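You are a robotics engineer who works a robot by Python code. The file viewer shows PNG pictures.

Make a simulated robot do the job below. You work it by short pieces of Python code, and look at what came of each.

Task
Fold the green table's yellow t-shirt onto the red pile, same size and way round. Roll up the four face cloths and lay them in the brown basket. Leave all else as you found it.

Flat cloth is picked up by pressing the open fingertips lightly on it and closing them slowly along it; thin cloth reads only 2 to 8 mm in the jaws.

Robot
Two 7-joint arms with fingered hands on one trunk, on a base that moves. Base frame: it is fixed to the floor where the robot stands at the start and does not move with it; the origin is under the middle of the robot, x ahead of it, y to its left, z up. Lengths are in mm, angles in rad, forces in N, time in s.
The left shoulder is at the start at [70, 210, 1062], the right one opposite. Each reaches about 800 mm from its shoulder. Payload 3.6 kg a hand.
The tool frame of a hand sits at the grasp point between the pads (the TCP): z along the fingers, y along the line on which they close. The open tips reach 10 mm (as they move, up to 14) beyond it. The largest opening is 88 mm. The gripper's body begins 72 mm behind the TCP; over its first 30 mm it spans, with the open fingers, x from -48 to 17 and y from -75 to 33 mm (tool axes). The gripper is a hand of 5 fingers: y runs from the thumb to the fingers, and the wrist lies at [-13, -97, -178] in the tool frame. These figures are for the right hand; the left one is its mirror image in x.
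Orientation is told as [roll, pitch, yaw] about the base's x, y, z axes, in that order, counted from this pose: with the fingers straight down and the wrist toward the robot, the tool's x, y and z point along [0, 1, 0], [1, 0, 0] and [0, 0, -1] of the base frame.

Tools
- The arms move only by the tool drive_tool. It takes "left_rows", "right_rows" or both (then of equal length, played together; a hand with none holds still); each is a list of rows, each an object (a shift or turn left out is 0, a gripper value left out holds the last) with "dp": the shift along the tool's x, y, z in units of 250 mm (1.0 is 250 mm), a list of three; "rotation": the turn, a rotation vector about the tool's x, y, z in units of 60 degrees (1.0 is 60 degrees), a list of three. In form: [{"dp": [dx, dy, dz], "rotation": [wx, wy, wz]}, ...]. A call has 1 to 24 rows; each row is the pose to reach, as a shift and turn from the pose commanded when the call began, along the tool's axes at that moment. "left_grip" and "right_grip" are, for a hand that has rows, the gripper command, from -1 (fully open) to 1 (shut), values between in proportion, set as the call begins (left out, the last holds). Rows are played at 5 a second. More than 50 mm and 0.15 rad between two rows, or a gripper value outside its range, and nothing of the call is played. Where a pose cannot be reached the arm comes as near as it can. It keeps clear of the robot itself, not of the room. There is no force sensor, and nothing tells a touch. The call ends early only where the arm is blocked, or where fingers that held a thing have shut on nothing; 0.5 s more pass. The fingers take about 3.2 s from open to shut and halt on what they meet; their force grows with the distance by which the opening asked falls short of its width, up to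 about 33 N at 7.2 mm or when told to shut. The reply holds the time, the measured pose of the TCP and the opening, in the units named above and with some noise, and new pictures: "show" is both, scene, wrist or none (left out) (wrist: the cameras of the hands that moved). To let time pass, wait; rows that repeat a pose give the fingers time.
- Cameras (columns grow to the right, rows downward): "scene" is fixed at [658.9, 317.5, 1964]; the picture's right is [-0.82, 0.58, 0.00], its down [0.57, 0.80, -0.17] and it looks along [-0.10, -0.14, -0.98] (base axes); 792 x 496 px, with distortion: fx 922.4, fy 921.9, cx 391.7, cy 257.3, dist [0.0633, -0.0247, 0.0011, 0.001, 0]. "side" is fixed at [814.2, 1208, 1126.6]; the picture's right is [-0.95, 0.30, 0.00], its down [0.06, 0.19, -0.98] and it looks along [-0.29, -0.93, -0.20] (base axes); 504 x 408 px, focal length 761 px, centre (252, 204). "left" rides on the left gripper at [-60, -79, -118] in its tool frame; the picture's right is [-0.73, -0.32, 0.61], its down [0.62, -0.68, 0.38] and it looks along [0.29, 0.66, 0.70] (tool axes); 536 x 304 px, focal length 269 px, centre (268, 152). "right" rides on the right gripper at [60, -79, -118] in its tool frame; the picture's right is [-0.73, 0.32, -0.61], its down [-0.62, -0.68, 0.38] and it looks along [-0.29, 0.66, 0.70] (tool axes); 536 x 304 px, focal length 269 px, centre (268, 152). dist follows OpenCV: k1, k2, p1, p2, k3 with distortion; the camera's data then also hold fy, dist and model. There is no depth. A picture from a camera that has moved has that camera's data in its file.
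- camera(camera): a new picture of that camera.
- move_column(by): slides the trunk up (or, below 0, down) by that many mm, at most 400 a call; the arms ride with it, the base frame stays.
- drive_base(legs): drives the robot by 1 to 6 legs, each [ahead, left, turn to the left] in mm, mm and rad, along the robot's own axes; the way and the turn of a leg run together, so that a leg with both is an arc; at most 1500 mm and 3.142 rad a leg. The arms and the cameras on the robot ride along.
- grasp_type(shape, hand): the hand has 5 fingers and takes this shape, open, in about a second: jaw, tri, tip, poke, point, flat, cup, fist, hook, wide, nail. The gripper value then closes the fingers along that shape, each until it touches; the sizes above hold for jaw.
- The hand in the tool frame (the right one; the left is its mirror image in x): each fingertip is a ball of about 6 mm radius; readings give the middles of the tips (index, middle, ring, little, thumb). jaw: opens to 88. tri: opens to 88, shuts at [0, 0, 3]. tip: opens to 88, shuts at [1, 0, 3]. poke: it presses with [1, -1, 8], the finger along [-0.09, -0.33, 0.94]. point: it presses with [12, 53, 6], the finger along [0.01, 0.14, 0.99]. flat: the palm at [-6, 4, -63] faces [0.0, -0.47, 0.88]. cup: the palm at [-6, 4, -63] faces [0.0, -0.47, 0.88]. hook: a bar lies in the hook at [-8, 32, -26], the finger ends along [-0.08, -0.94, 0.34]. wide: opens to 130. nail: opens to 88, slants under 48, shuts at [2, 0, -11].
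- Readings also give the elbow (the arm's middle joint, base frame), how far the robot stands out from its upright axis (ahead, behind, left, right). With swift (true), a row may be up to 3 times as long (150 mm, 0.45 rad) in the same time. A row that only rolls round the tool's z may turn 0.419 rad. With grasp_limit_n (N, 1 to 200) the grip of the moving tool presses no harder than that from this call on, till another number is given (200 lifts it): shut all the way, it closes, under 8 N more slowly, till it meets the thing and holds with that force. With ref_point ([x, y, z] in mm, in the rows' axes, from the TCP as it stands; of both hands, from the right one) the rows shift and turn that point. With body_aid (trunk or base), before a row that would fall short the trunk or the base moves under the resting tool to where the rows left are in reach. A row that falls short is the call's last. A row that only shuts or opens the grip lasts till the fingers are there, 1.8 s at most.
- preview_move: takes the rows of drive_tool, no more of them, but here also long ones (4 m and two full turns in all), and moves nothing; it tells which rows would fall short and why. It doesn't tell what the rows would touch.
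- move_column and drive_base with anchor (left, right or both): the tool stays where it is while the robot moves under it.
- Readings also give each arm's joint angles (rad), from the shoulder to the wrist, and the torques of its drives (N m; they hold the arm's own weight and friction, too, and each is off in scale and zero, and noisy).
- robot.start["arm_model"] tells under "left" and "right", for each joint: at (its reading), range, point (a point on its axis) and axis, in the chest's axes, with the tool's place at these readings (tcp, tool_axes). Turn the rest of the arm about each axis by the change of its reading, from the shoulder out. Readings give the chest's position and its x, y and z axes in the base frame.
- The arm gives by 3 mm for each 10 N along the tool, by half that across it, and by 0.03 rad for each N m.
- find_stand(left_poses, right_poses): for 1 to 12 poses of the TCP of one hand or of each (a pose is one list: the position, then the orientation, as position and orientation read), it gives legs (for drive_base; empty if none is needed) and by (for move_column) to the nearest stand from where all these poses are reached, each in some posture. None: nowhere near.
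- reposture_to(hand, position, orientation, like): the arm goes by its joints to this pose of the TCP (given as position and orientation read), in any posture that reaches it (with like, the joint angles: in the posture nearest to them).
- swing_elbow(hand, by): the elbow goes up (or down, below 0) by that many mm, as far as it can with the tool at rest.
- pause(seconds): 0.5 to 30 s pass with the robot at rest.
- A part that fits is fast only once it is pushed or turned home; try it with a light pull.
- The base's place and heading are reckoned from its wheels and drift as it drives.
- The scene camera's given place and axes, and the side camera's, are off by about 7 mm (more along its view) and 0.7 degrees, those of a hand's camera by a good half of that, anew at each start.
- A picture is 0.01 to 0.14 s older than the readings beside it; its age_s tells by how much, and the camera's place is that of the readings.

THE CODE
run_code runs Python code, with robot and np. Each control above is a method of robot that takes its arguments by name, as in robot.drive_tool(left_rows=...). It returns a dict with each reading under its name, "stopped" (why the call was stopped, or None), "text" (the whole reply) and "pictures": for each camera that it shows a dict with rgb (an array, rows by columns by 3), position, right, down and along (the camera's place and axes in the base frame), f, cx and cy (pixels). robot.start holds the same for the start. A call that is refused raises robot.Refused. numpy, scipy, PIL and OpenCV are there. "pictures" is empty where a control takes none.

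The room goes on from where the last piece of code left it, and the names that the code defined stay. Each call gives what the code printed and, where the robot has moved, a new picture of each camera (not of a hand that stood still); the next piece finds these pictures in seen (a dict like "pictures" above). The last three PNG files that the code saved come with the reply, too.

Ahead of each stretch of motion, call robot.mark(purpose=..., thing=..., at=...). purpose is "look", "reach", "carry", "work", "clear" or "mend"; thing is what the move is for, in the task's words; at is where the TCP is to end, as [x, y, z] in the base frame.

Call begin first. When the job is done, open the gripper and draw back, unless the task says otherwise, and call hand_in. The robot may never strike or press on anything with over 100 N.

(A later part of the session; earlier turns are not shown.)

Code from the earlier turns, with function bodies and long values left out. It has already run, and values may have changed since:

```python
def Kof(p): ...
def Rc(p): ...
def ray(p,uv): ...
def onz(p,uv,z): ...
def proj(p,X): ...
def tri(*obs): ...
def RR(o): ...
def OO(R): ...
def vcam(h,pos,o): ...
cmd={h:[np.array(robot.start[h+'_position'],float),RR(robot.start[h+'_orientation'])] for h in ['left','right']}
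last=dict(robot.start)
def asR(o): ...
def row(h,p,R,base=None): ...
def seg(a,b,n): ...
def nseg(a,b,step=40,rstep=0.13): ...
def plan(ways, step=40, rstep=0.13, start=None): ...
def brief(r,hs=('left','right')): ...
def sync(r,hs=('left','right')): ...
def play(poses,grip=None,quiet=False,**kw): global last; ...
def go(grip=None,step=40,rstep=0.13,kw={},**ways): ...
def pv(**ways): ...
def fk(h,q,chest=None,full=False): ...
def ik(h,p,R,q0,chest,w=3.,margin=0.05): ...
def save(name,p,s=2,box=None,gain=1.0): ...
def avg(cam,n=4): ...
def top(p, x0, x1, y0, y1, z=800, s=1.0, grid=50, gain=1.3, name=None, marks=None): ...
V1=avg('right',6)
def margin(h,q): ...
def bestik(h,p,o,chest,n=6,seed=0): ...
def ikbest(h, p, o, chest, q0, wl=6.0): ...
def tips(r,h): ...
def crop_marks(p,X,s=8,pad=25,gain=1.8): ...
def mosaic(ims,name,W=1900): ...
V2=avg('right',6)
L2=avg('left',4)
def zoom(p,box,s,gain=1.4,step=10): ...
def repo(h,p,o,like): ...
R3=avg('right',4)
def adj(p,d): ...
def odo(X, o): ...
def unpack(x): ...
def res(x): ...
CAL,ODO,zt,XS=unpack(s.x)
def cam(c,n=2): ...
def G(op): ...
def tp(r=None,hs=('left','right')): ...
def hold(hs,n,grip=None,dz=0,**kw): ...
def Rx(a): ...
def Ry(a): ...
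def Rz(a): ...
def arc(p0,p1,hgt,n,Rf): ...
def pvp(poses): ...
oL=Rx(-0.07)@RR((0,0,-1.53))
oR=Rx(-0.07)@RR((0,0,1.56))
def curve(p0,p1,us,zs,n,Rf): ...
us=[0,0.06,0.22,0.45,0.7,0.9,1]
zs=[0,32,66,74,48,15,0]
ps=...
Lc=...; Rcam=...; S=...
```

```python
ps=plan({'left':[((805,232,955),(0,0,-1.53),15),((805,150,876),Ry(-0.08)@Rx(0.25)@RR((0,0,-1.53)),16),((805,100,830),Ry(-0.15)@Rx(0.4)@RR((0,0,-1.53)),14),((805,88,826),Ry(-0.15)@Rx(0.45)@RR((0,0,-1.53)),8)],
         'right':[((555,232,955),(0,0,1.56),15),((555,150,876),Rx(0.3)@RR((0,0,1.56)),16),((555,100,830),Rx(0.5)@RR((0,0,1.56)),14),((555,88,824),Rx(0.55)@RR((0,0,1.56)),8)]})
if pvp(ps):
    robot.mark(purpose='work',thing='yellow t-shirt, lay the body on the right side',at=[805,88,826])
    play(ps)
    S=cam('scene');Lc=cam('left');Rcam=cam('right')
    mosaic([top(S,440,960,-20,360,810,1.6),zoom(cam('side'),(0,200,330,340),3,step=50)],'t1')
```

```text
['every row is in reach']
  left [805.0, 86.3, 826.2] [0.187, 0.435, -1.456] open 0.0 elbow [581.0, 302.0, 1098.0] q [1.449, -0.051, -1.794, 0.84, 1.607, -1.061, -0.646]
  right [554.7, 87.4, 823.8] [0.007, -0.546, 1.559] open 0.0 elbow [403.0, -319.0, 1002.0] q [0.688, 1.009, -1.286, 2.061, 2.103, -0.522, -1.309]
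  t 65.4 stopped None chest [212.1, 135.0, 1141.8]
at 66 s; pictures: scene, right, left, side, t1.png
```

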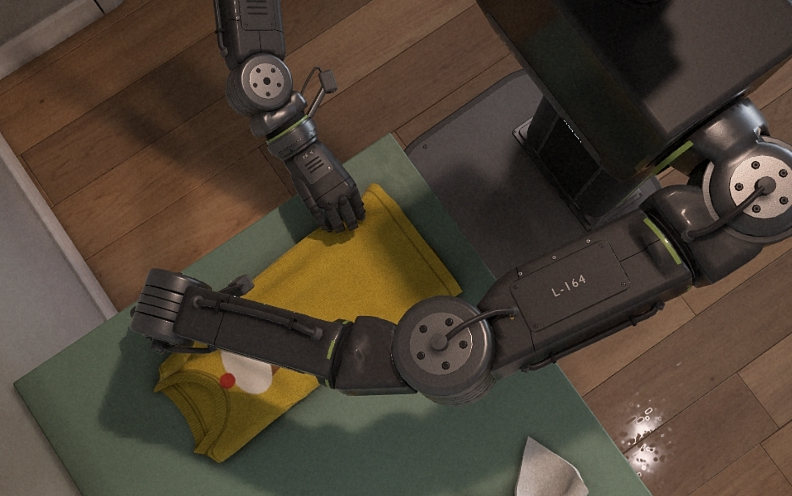

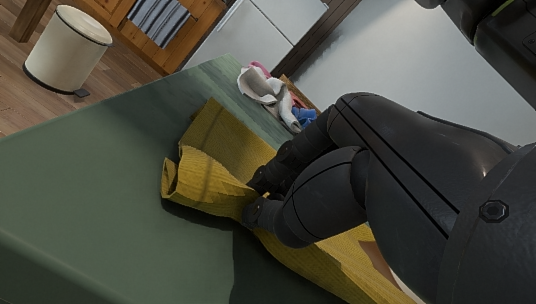

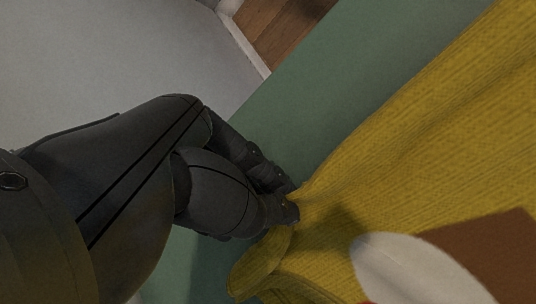

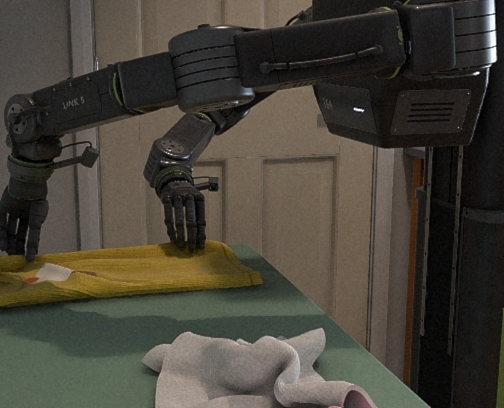

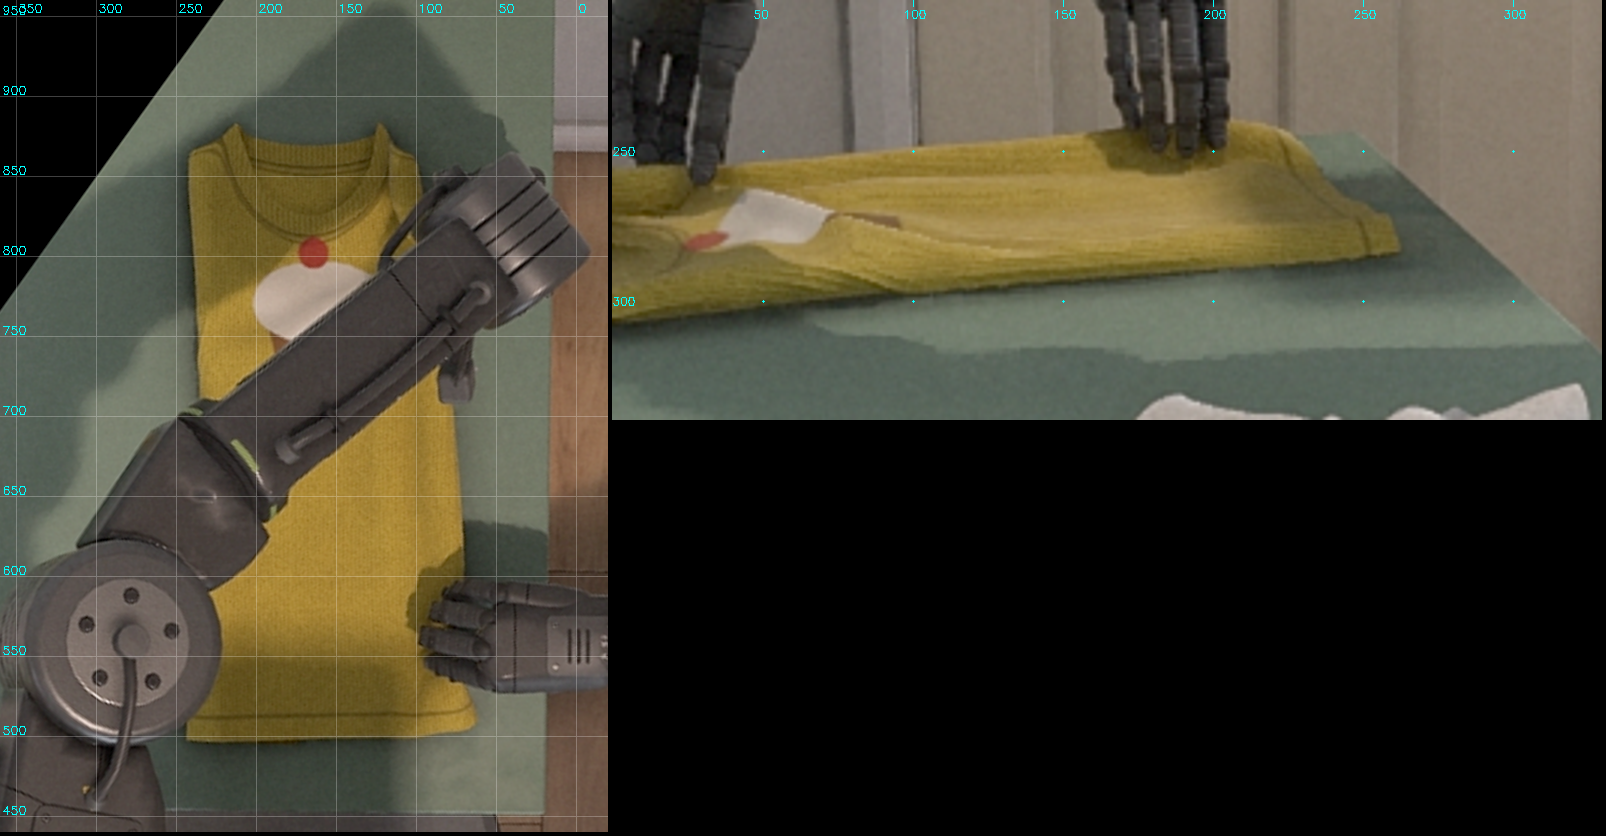

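```python
robot.mark(purpose='clear',thing='yellow t-shirt',at=[805,60,860])
hold(['left','right'],4,{'left':G(34),'right':G(34)},dz=2,quiet=True)
go(left=[((803,62,828),Ry(-0.15)@Rx(0.3)@RR((0,0,-1.5)),10),((795,58,875),Ry(-0.15)@Rx(0.1)@RR((0,0,-1.4)),25)],
   right=[((555,55,826),Rx(0.35)@RR((0,0,1.56)),10),((558,48,875),Rx(0.1)@RR((0,0,1.4)),25)],kw=dict(quiet=True))
ps=plan({'left':[((740,200,920),(0,0,-0.8),35),((690,222,900),(0,0,-0.3),30)],'right':[((610,30,920),(0,0,0.8),35),((690,88,900),(0,0,0.3),30)]})
if pvp(ps):
    robot.mark(purpose='reach',thing='yellow t-shirt, middle crease',at=[690,222,900])
    play(ps,{'left':G(46),'right':G(46)})
    S=cam('scene');Lc=cam('left');Rcam=cam('right')
    mosaic([top(S,440,960,-20,360,810,1.5),top(Lc,440,960,-20,360,810,1.5),top(Rcam,440,960,-20,360,810,1.5),zoom(cam('side'),(0,200,330,340),3,step=50)],'t1')
```

```text
['every row is in reach']
  left [689.9, 223.1, 900.6] [-0.004, -0.002, -0.298] open 45.2 elbow [511.0, 544.0, 1090.0] q [1.347, 0.792, -1.536, 2.154, 0.782, -1.257, 1.169]
  right [689.6, 88.6, 900.0] [0.0, 0.0, 0.297] open 45.2 elbow [535.0, -237.0, 1093.0] q [1.386, 0.649, -1.581, 2.101, 0.77, -1.3, 1.251]
  t 73.0 stopped None chest [211.9, 136.2, 1141.7]
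at 73 s; pictures: scene, right, left, side, t1.png
```

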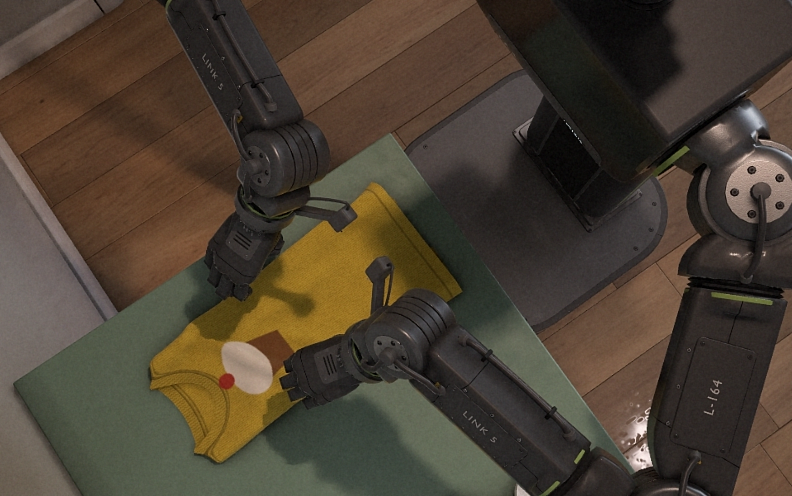

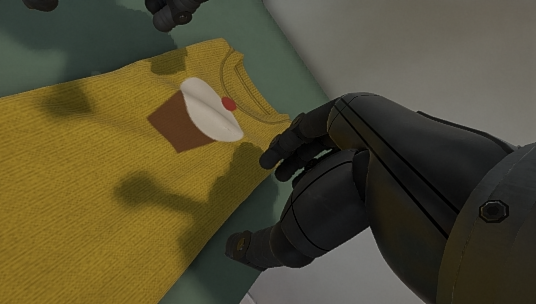

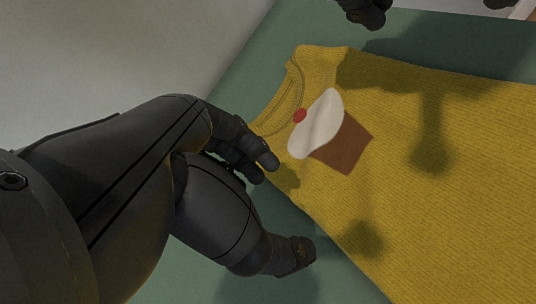

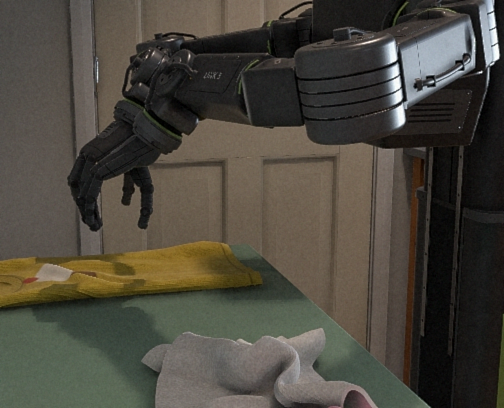

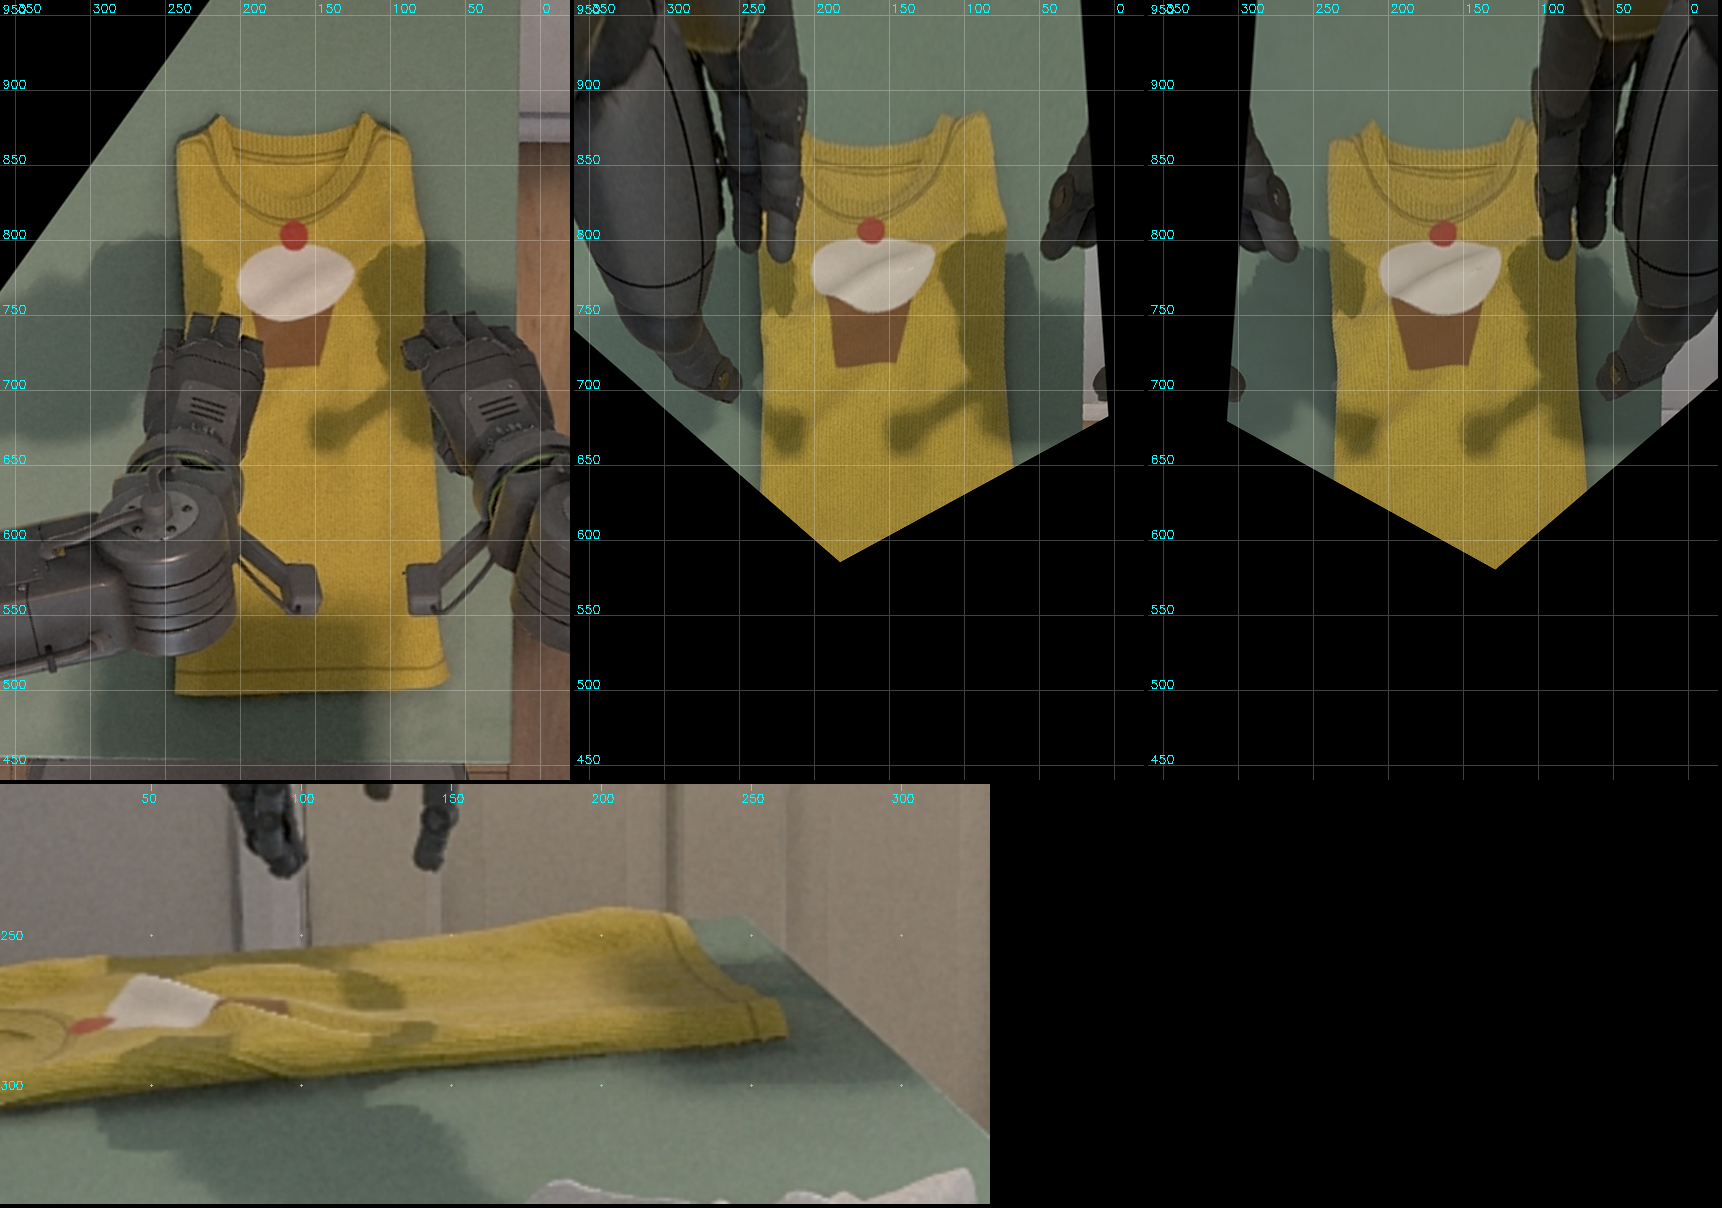

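```python
oL=(0,0,-0.27);oR=(0,0,0.27)
ps=plan({'left':[((688,216,835),oL,22),((688,216,811),oL,6)],'right':[((689,93,835),oR,22),((689,93,811),oR,6)]})
if pvp(ps):
    robot.mark(purpose='reach',thing='yellow t-shirt, middle crease',at=[688,216,811])
    play(ps)
    hold(['left','right'],9,{'left':1,'right':1},dz=-0.7);tp()
    S=cam('scene');Lc=cam('left');Rcam=cam('right')
    mosaic([top(S,440,960,-20,360,810,1.3),zoom(Lc,(200,20,536,304),3,step=50),zoom(cam('side'),(0,200,300,340),3,step=50),zoom(Rcam,(0,20,336,304),3,step=50)],'t1')
```

```text
['every row is in reach']
  left [687.7, 217.5, 813.5] [0.005, -0.005, -0.271] open 45.2 elbow [509.0, 529.0, 1047.0] q [1.189, 0.731, -1.641, 2.047, 0.536, -1.166, 1.269]
  right [688.8, 94.2, 813.7] [0.0, 0.002, 0.271] open 45.2 elbow [535.0, -223.0, 1057.0] q [1.271, 0.593, -1.728, 1.986, 0.564, -1.183, 1.365]
  t 75.0 stopped None chest [210.8, 136.5, 1141.3]
  left [686.9, 216.7, 813.9] [0.004, -0.005, -0.272] open 0.0 elbow [509.0, 529.0, 1047.0] q [1.189, 0.731, -1.641, 2.047, 0.539, -1.164, 1.267]
  right [688.0, 94.9, 814.3] [0.0, 0.002, 0.271] open 0.0 elbow [535.0, -222.0, 1057.0] q [1.271, 0.59, -1.728, 1.986, 0.564, -1.185, 1.363]
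  t 79.2 stopped None chest [209.8, 136.4, 1141.2]
   left tool tips [[-6.5, 3.9, 4.5], [9.1, 3.9, 5.4], [23.0, -2.2, -0.3], [36.5, 0.0, -10.0], [-1.4, -11.0, 2.6]] 
      z bottoms [803.4 802.6 808.3 818.  805.2] tq [8.47, 2.75, 2.12, -0.21, 0.17, -0.47, -0.13]
   right tool tips [[5.4, 1.4, 3.2], [-9.9, 1.5, 4.0], [-24.2, 0.3, 1.2], [-36.1, -0.1, -10.8], [-0.2, -14.2, 3.6]] 
      z bottoms [805.1 804.3 807.1 819.1 804.7] tq [8.49, 1.32, 2.66, 0.1, 0.19, -0.41, -0.1]
at 79 s; pictures: scene, right, left, side
```

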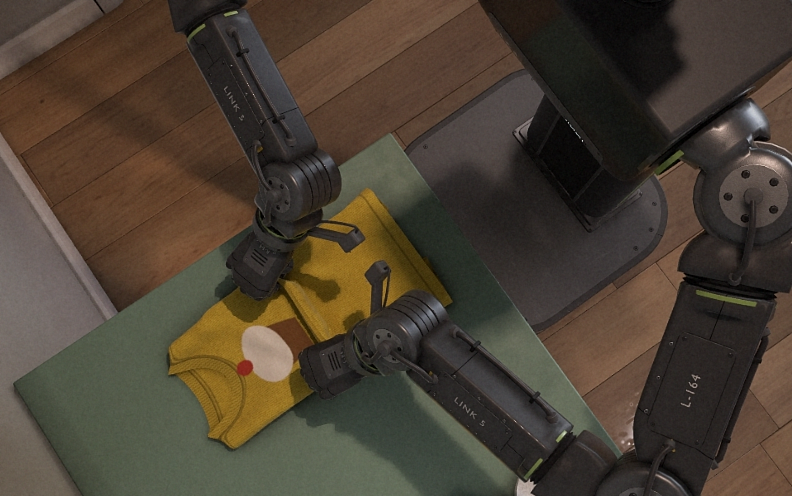

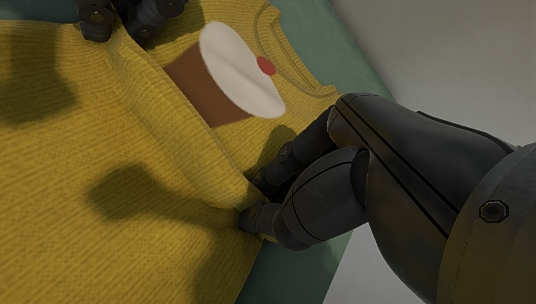

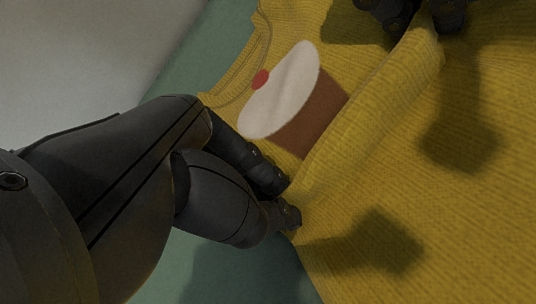

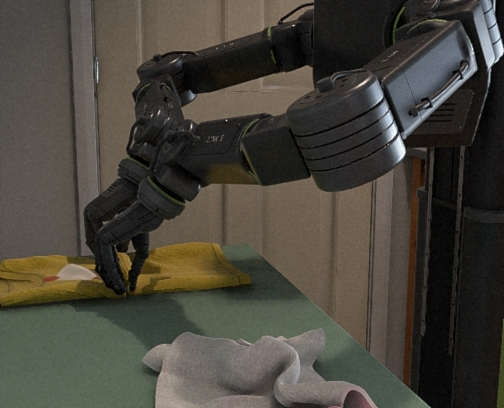

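```python
oL=Ry(-0.3)@RR((0,0,-0.27));oR=Ry(-0.3)@RR((0,0,0.27))
ps=plan({'left':[((688,217,840),(0,0,-0.27),12),((692,218,1000),Ry(-0.2)@RR((0,0,-0.27)),20),((700,218,1085),oL,22)],'right':[((689,93,840),(0,0,0.27),12),((692,92,1000),Ry(-0.2)@RR((0,0,0.27)),20),((700,92,1085),oR,22)]})
if pvp(ps):
    robot.mark(purpose='carry',thing='yellow t-shirt',at=[700,218,1085])
    play(ps);tp()
    save('d',cam('side'),2.5,gain=1.4)
```

```text
['every row is in reach']
  left [699.7, 218.5, 1084.9] [0.079, -0.284, -0.283] open 0.0 elbow [490.0, 540.0, 1255.0] q [2.094, 0.775, -1.805, 2.267, 1.009, -1.22, 1.367]
  right [699.7, 92.1, 1084.6] [-0.086, -0.283, 0.283] open 0.0 elbow [504.0, -228.0, 1284.0] q [2.168, 0.611, -1.876, 2.211, 1.026, -1.197, 1.484]
  t 83.6 stopped None chest [212.0, 136.5, 1141.0]
   left tool tips [[-6.7, 5.1, 3.7], [9.4, 4.7, 3.7], [23.0, -2.2, -0.3], [36.5, 0.0, -10.0], [-1.1, -8.7, 3.6]] 
      z bottoms [1076.3 1077.4 1080.3 1091.2 1072.9] tq [10.65, -1.3, 4.82, -2.61, -0.65, -0.1, -0.04]
   right tool tips [[5.2, 2.1, 3.9], [-9.5, 2.7, 4.8], [-24.2, 0.3, 1.2], [-36.1, -0.1, -10.8], [0.2, -11.8, 1.7]] 
      z bottoms [1075.  1075.5 1079.5 1091.9 1073.7] tq [10.04, 0.33, 5.1, -2.07, -0.65, -0.17, -0.09]
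at 84 s; pictures: scene, right, left, side, d.png
```

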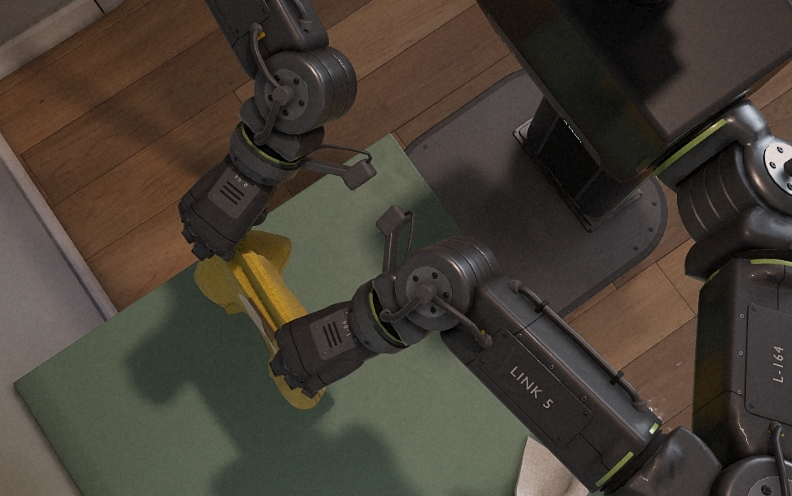

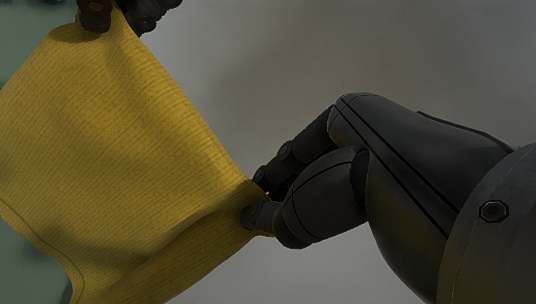

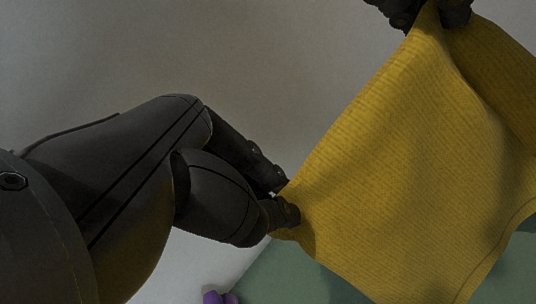

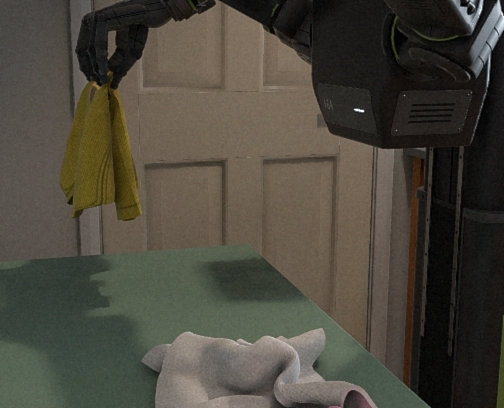

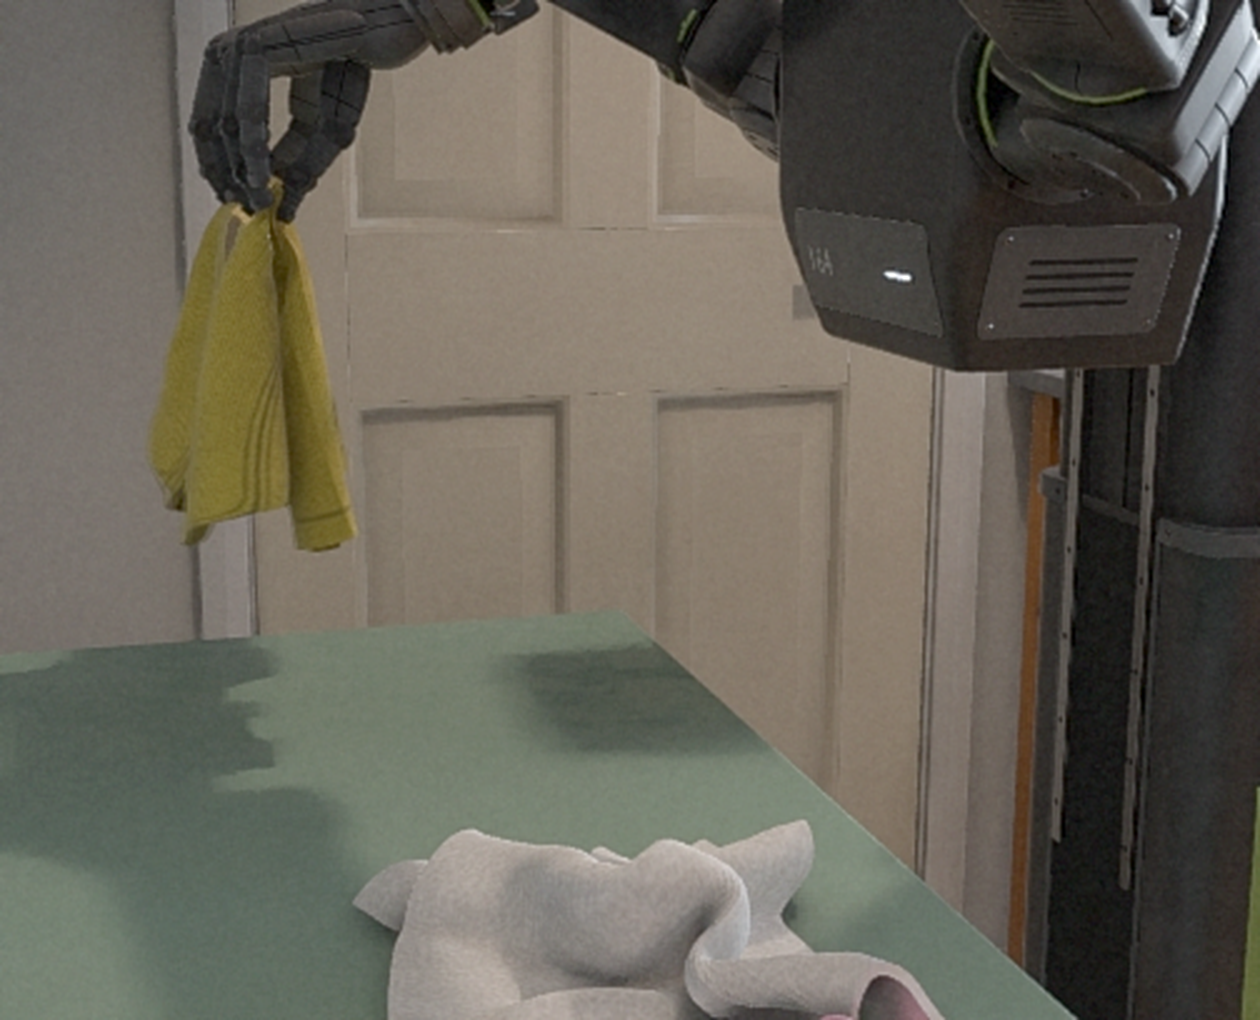

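```python
robot.mark(purpose='carry',thing='yellow t-shirt to the red pile',at=[700,1068,1085])
r=robot.drive_base(legs=[[-10,850,0]]);last.update(r);sync(r);brief(r);print(r['robot x, y, heading'],r['stopped'])
Lc=cam('left');Rcam=cam('right')
mosaic([zoom(Lc,(0,0,536,304),2,step=50),zoom(Rcam,(0,0,536,304),2,step=50)],'t1',1100)
```

```text
left [692.7, 1063.4, 1084.9] [0.086, -0.286, -0.29] open 0.0 elbow [485.0, 1387.0, 1255.0] q [2.094, 0.773, -1.805, 2.269, 1.004, -1.223, 1.367]
  right [691.9, 936.9, 1084.8] [-0.08, -0.29, 0.278] open 0.0 elbow [494.0, 618.0, 1284.0] q [2.166, 0.614, -1.874, 2.215, 1.019, -1.197, 1.491]
  t 89.5 stopped None chest [204.8, 983.8, 1141.0]
[203.8, 984.7, -0.015] None
at 91 s; pictures: scene, right, left, side, t1.png
```

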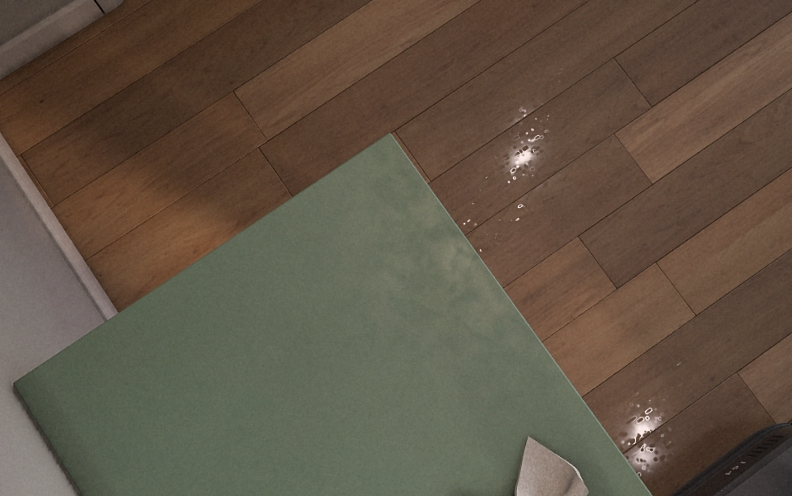

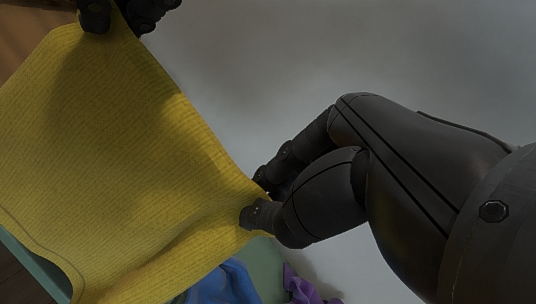

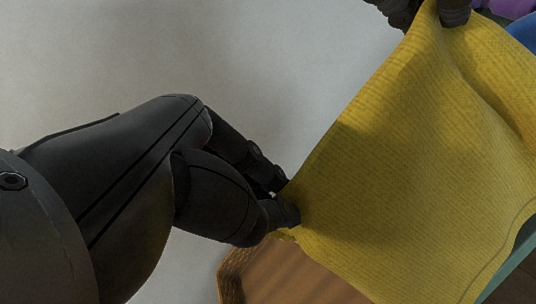

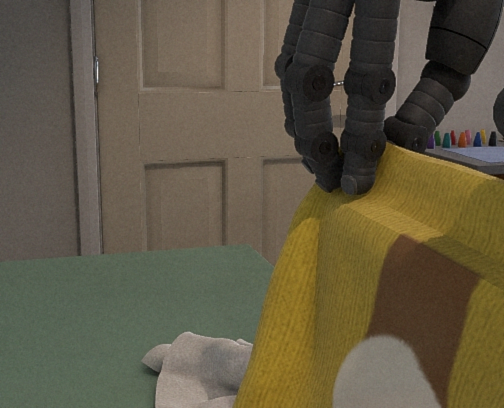

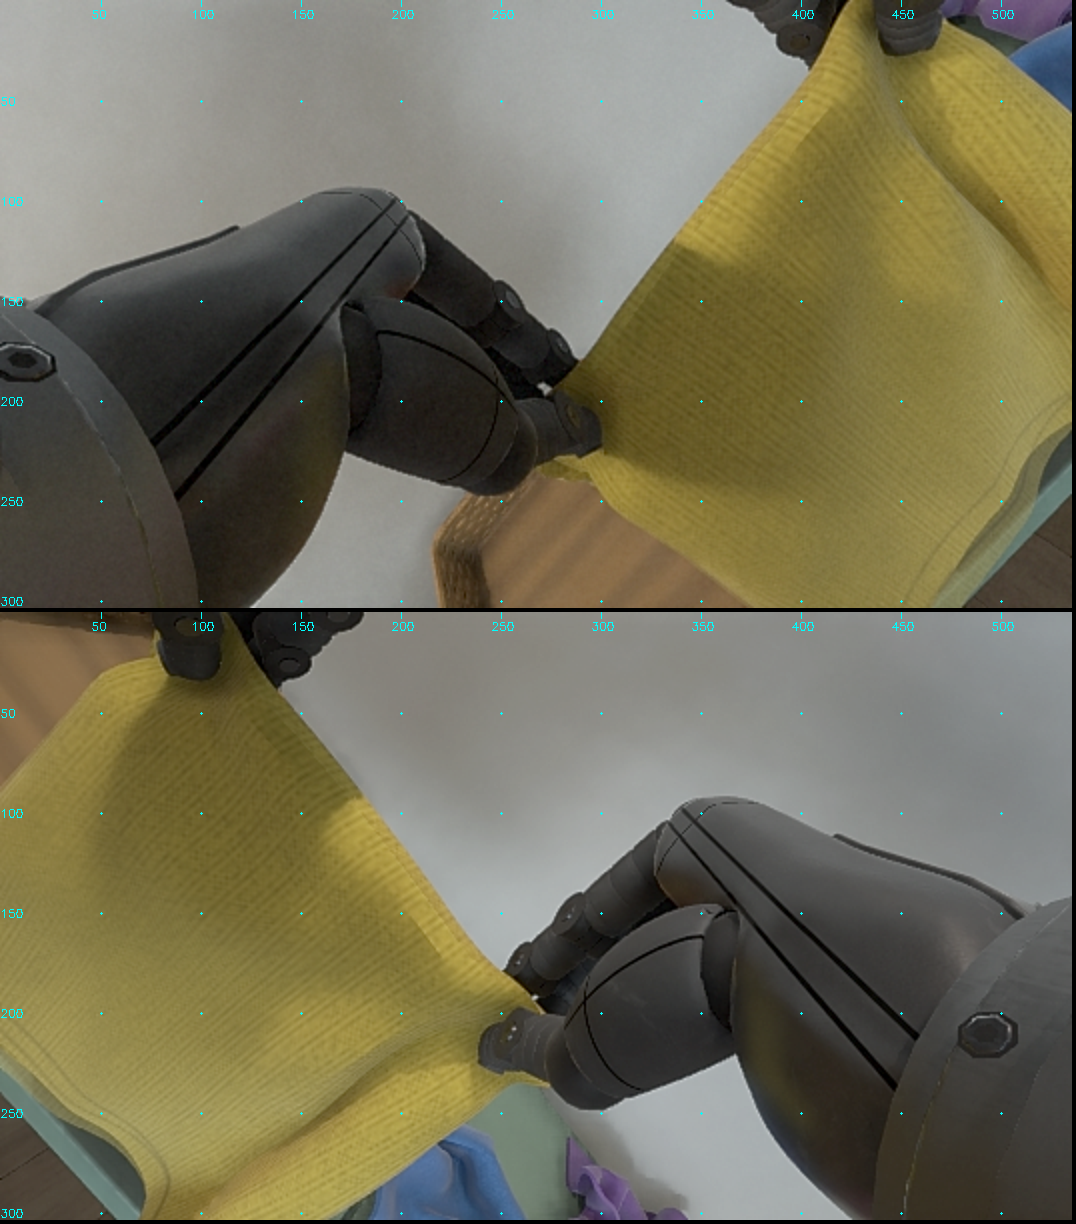

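```python
V1c=adj(V1,CAL['right']);V2c=adj(V2,CAL['right']);R3c=adj(R3,CAL['right']);L2c=adj(L2,CAL['left'])
print('collar R',tri((V1c,(176,118.7)),(V2c,(109,132.7))))
print('cherry',tri((V1c,(157,101.5)),(V2c,(82.5,111.5))))
print('basket near-right rim',tri((V1c,(123,61)),(V2c,(37.5,59))),'near-left',tri((V1c,(123,36.5)),(V2c,(52,29))))
print('basket far-right rim',tri((V1c,(194,104)),(V2c,(143,111))),'far-left',tri((V1c,(185.5,79)),(V2c,(139.5,80))))
D=cam('side')
mosaic([top(V2c,660,1040,860,1400,832,1.3),top(R3c,660,1040,860,1400,832,1.3),crop_marks(D,tips(last,'right'),3),top(Lc,600,1100,800,1450,800,1),top(Rcam,600,1100,600,1300,800,1)],'t1')
```

```text
collar R (array([920.7, 958.5, 826.7]), [array([0.1, 0.5]), array([-0.2, -0.6])])
cherry (array([ 843. , 1005.6,  831.2]), [array([0.2, 0.6]), array([-0.3, -0.8])])
basket near-right rim (array([ 709.1, 1143.9,  850.4]), [array([0.1, 0.4]), array([-0.1, -0.5])]) near-left (array([ 715.5, 1388.4,  858.8]), [array([0. , 0.4]), array([-0.1, -0.4])])
basket far-right rim (array([1032.2, 1133.1,  855. ]), [array([-0., -0.]), array([0., 0.])]) far-left (array([1035.3, 1368.1,  863.5]), [array([-0. , -0.1]), array([0. , 0.1])])
at 91 s; pictures: t1.png
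```

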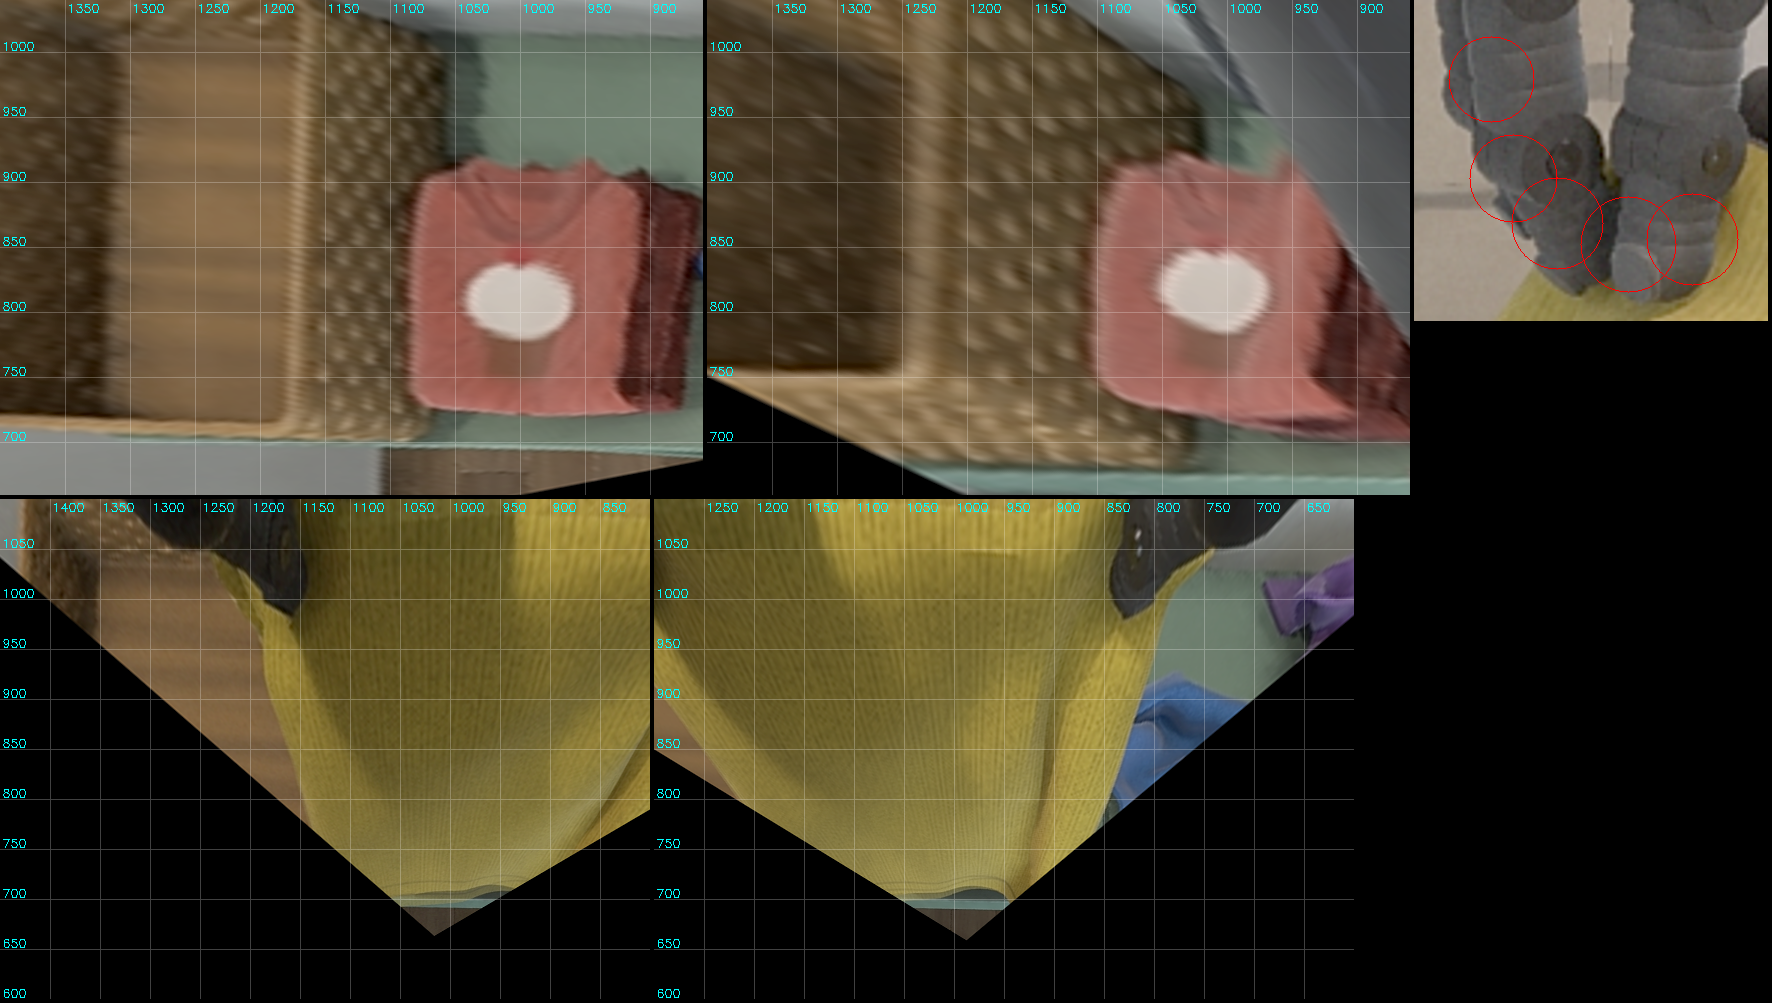

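```python
def pair(x,y,z,pitch,step=20,half=63,yaw=0.27):
    return ((x,y+half,z),Ry(pitch)@RR((0,0,-yaw)),step),((x,y-half,z),Ry(pitch)@RR((0,0,yaw)),step)
def pairs(lst):
    a=[pair(*x) for x in lst];return {'left':[x[0] for x in a],'right':[x[1] for x in a]}
ps=plan(pairs([(880,1003,1070,-0.08,25),(930,1003,1040,0.0,15)]))
if pvp(ps):
    robot.mark(purpose='carry',thing='yellow t-shirt onto the red pile',at=[930,1066,1040])
    play(ps)
    Lc=cam('left');Rcam=cam('right')
    mosaic([top(Lc,700,1050,850,1200,831,2.2),top(Rcam,700,1050,850,1200,831,2.2)],'t1')
```

```text
['every row is in reach']
  left [931.0, 1066.1, 1040.4] [-0.002, 0.0, -0.269] open 0.0 elbow [574.0, 1233.0, 1195.1] q [1.758, 0.229, -1.695, 0.78, 1.553, -1.023, 0.337]
  right [931.4, 940.0, 1040.2] [0.0, -0.005, 0.27] open 0.0 elbow [573.0, 774.0, 1196.0] q [1.765, 0.086, -1.742, 0.653, 1.609, -1.005, 0.333]
  t 94.9 stopped None chest [206.5, 984.6, 1141.1]
at 96 s; pictures: scene, right, left, side, t1.png
```

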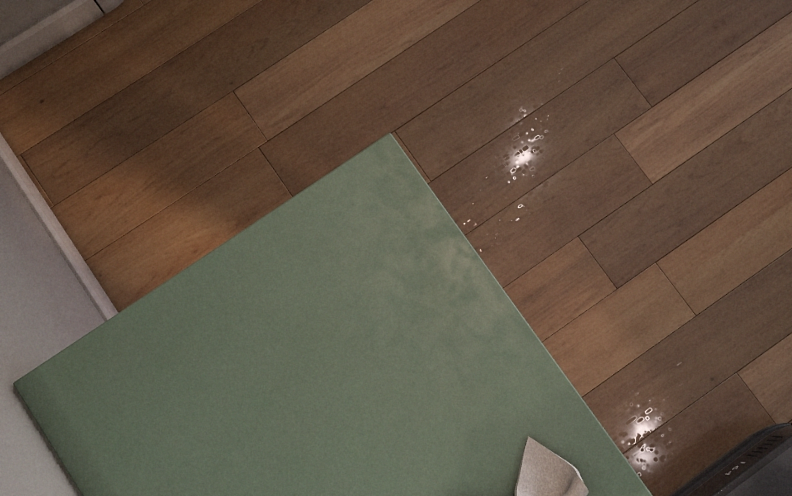

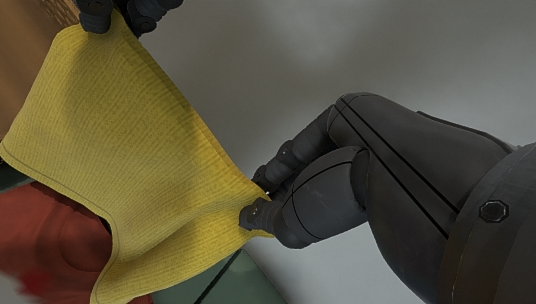

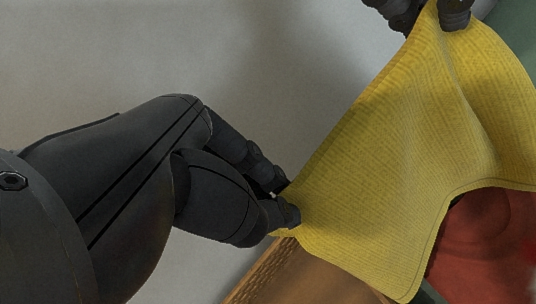

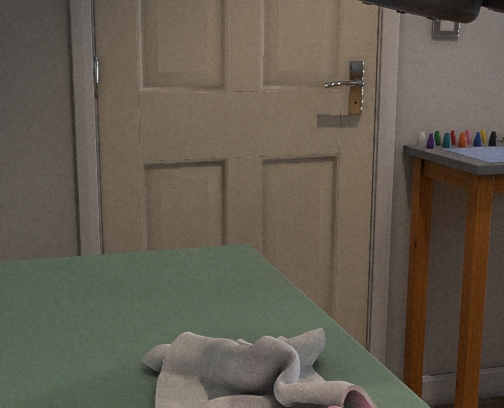

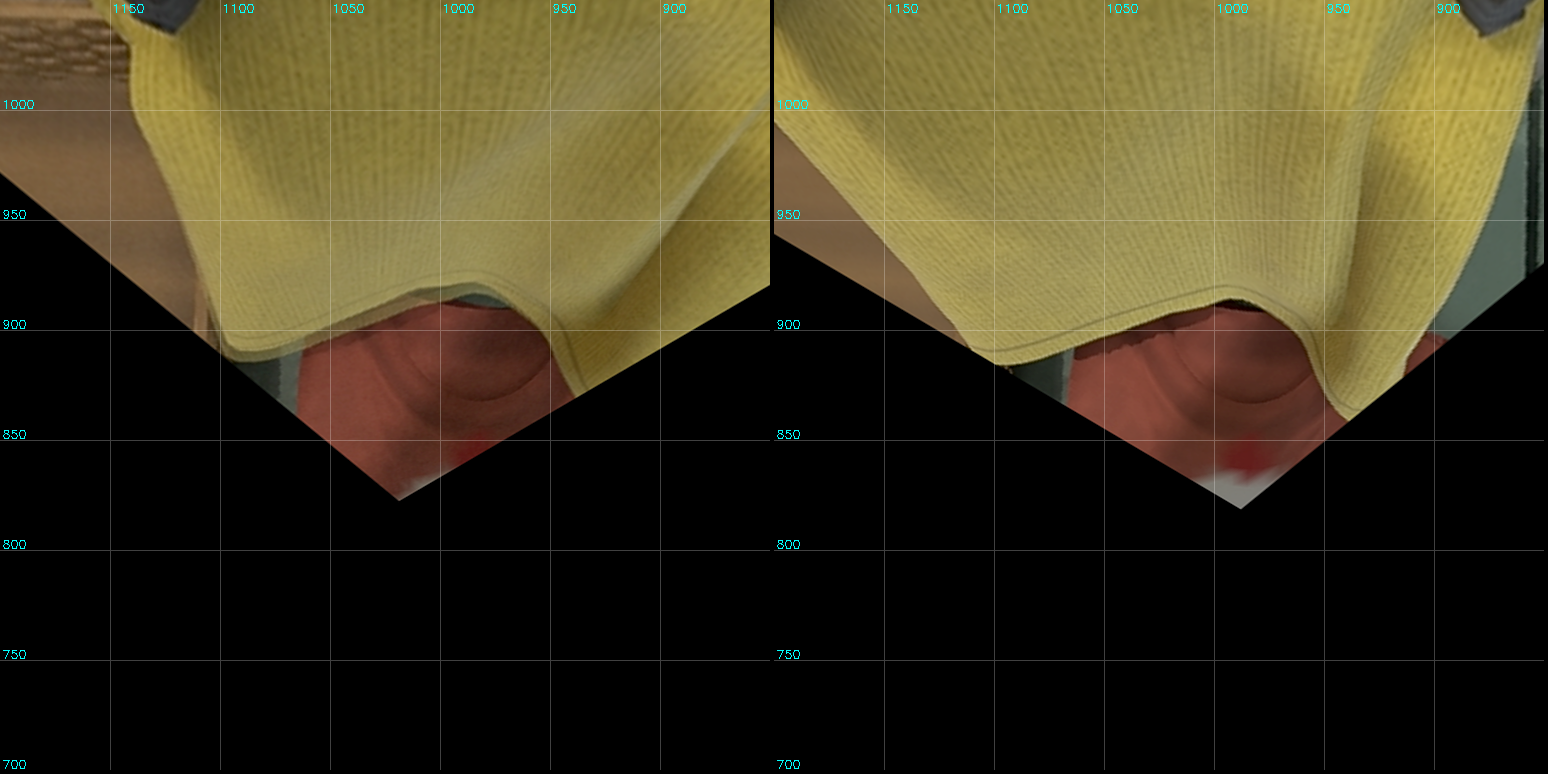

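```python
ps=plan(pairs([(958,984,1028,-0.2,15),(952,984,1003,-0.2,12),(895,984,992,-0.2,16),(845,984,962,-0.3,16)]))
if pvp(ps):
    robot.mark(purpose='carry',thing='yellow t-shirt onto the red pile',at=[738,1047,853])
    play(ps)
    Lc=cam('left');Rcam=cam('right')
    mosaic([zoom(Lc,(200,0,536,304),2,step=50,gain=1.7),zoom(Rcam,(0,0,336,304),2,step=50,gain=1.7)],'t1')
```

```text
['every row is in reach']
  left [845.4, 1047.1, 962.4] [0.075, -0.288, -0.278] open 0.0 elbow [550.0, 1323.0, 1185.0] q [1.765, 0.525, -1.941, 1.67, 0.738, -0.866, 1.312]
  right [844.8, 921.1, 961.9] [-0.082, -0.29, 0.277] open 0.0 elbow [548.0, 652.0, 1197.1] q [1.81, 0.485, -2.007, 1.656, 0.749, -0.831, 1.356]
  t 99.3 stopped None chest [205.7, 984.5, 1141.8]
at 100 s; pictures: scene, right, left, side, t1.png
```

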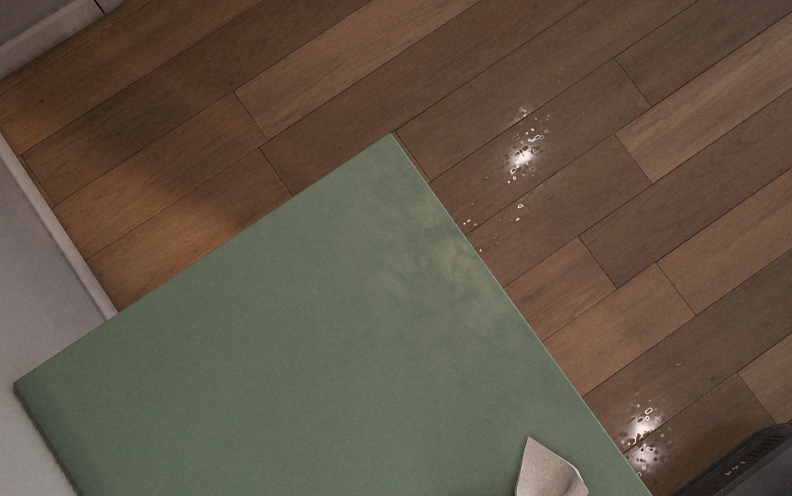

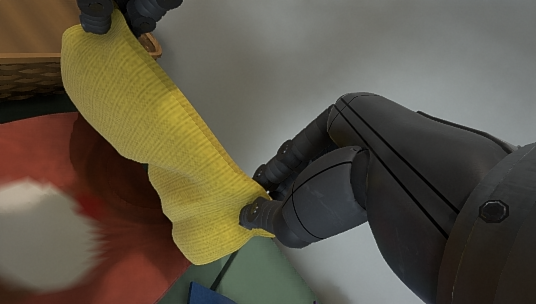

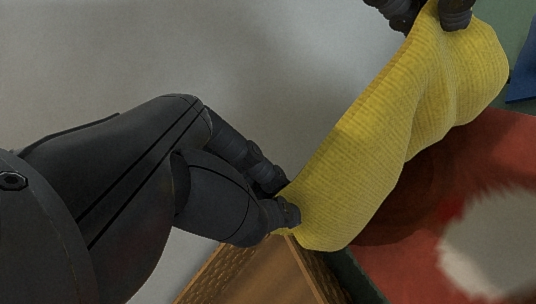

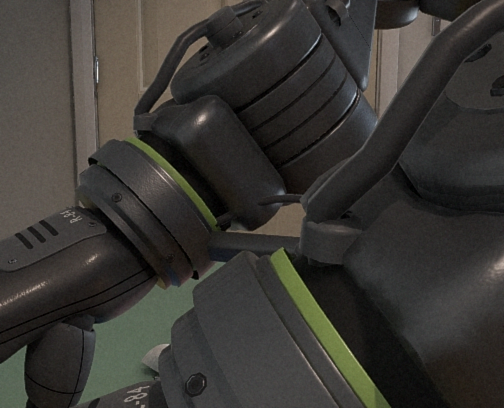

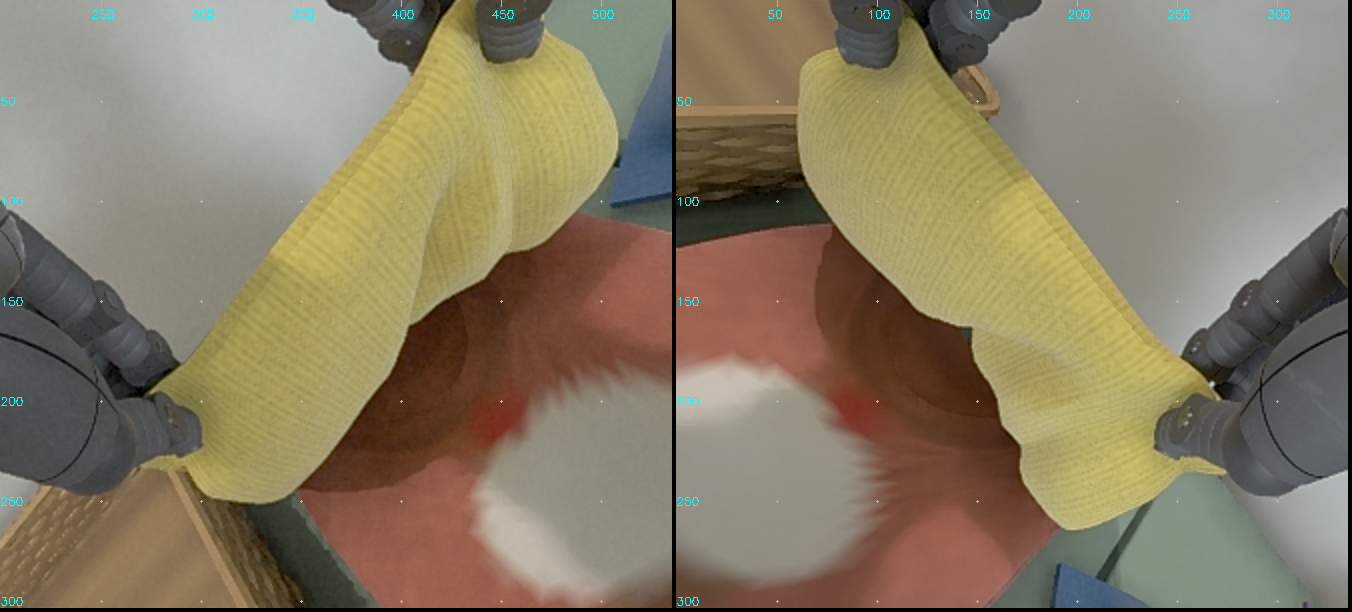

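```python
mosaic([top(Lc,700,1000,850,1150,829,2.4),top(Rcam,700,1000,850,1150,829,2.4)],'t1')
```

```text
at 100 s; pictures: t1.png
```

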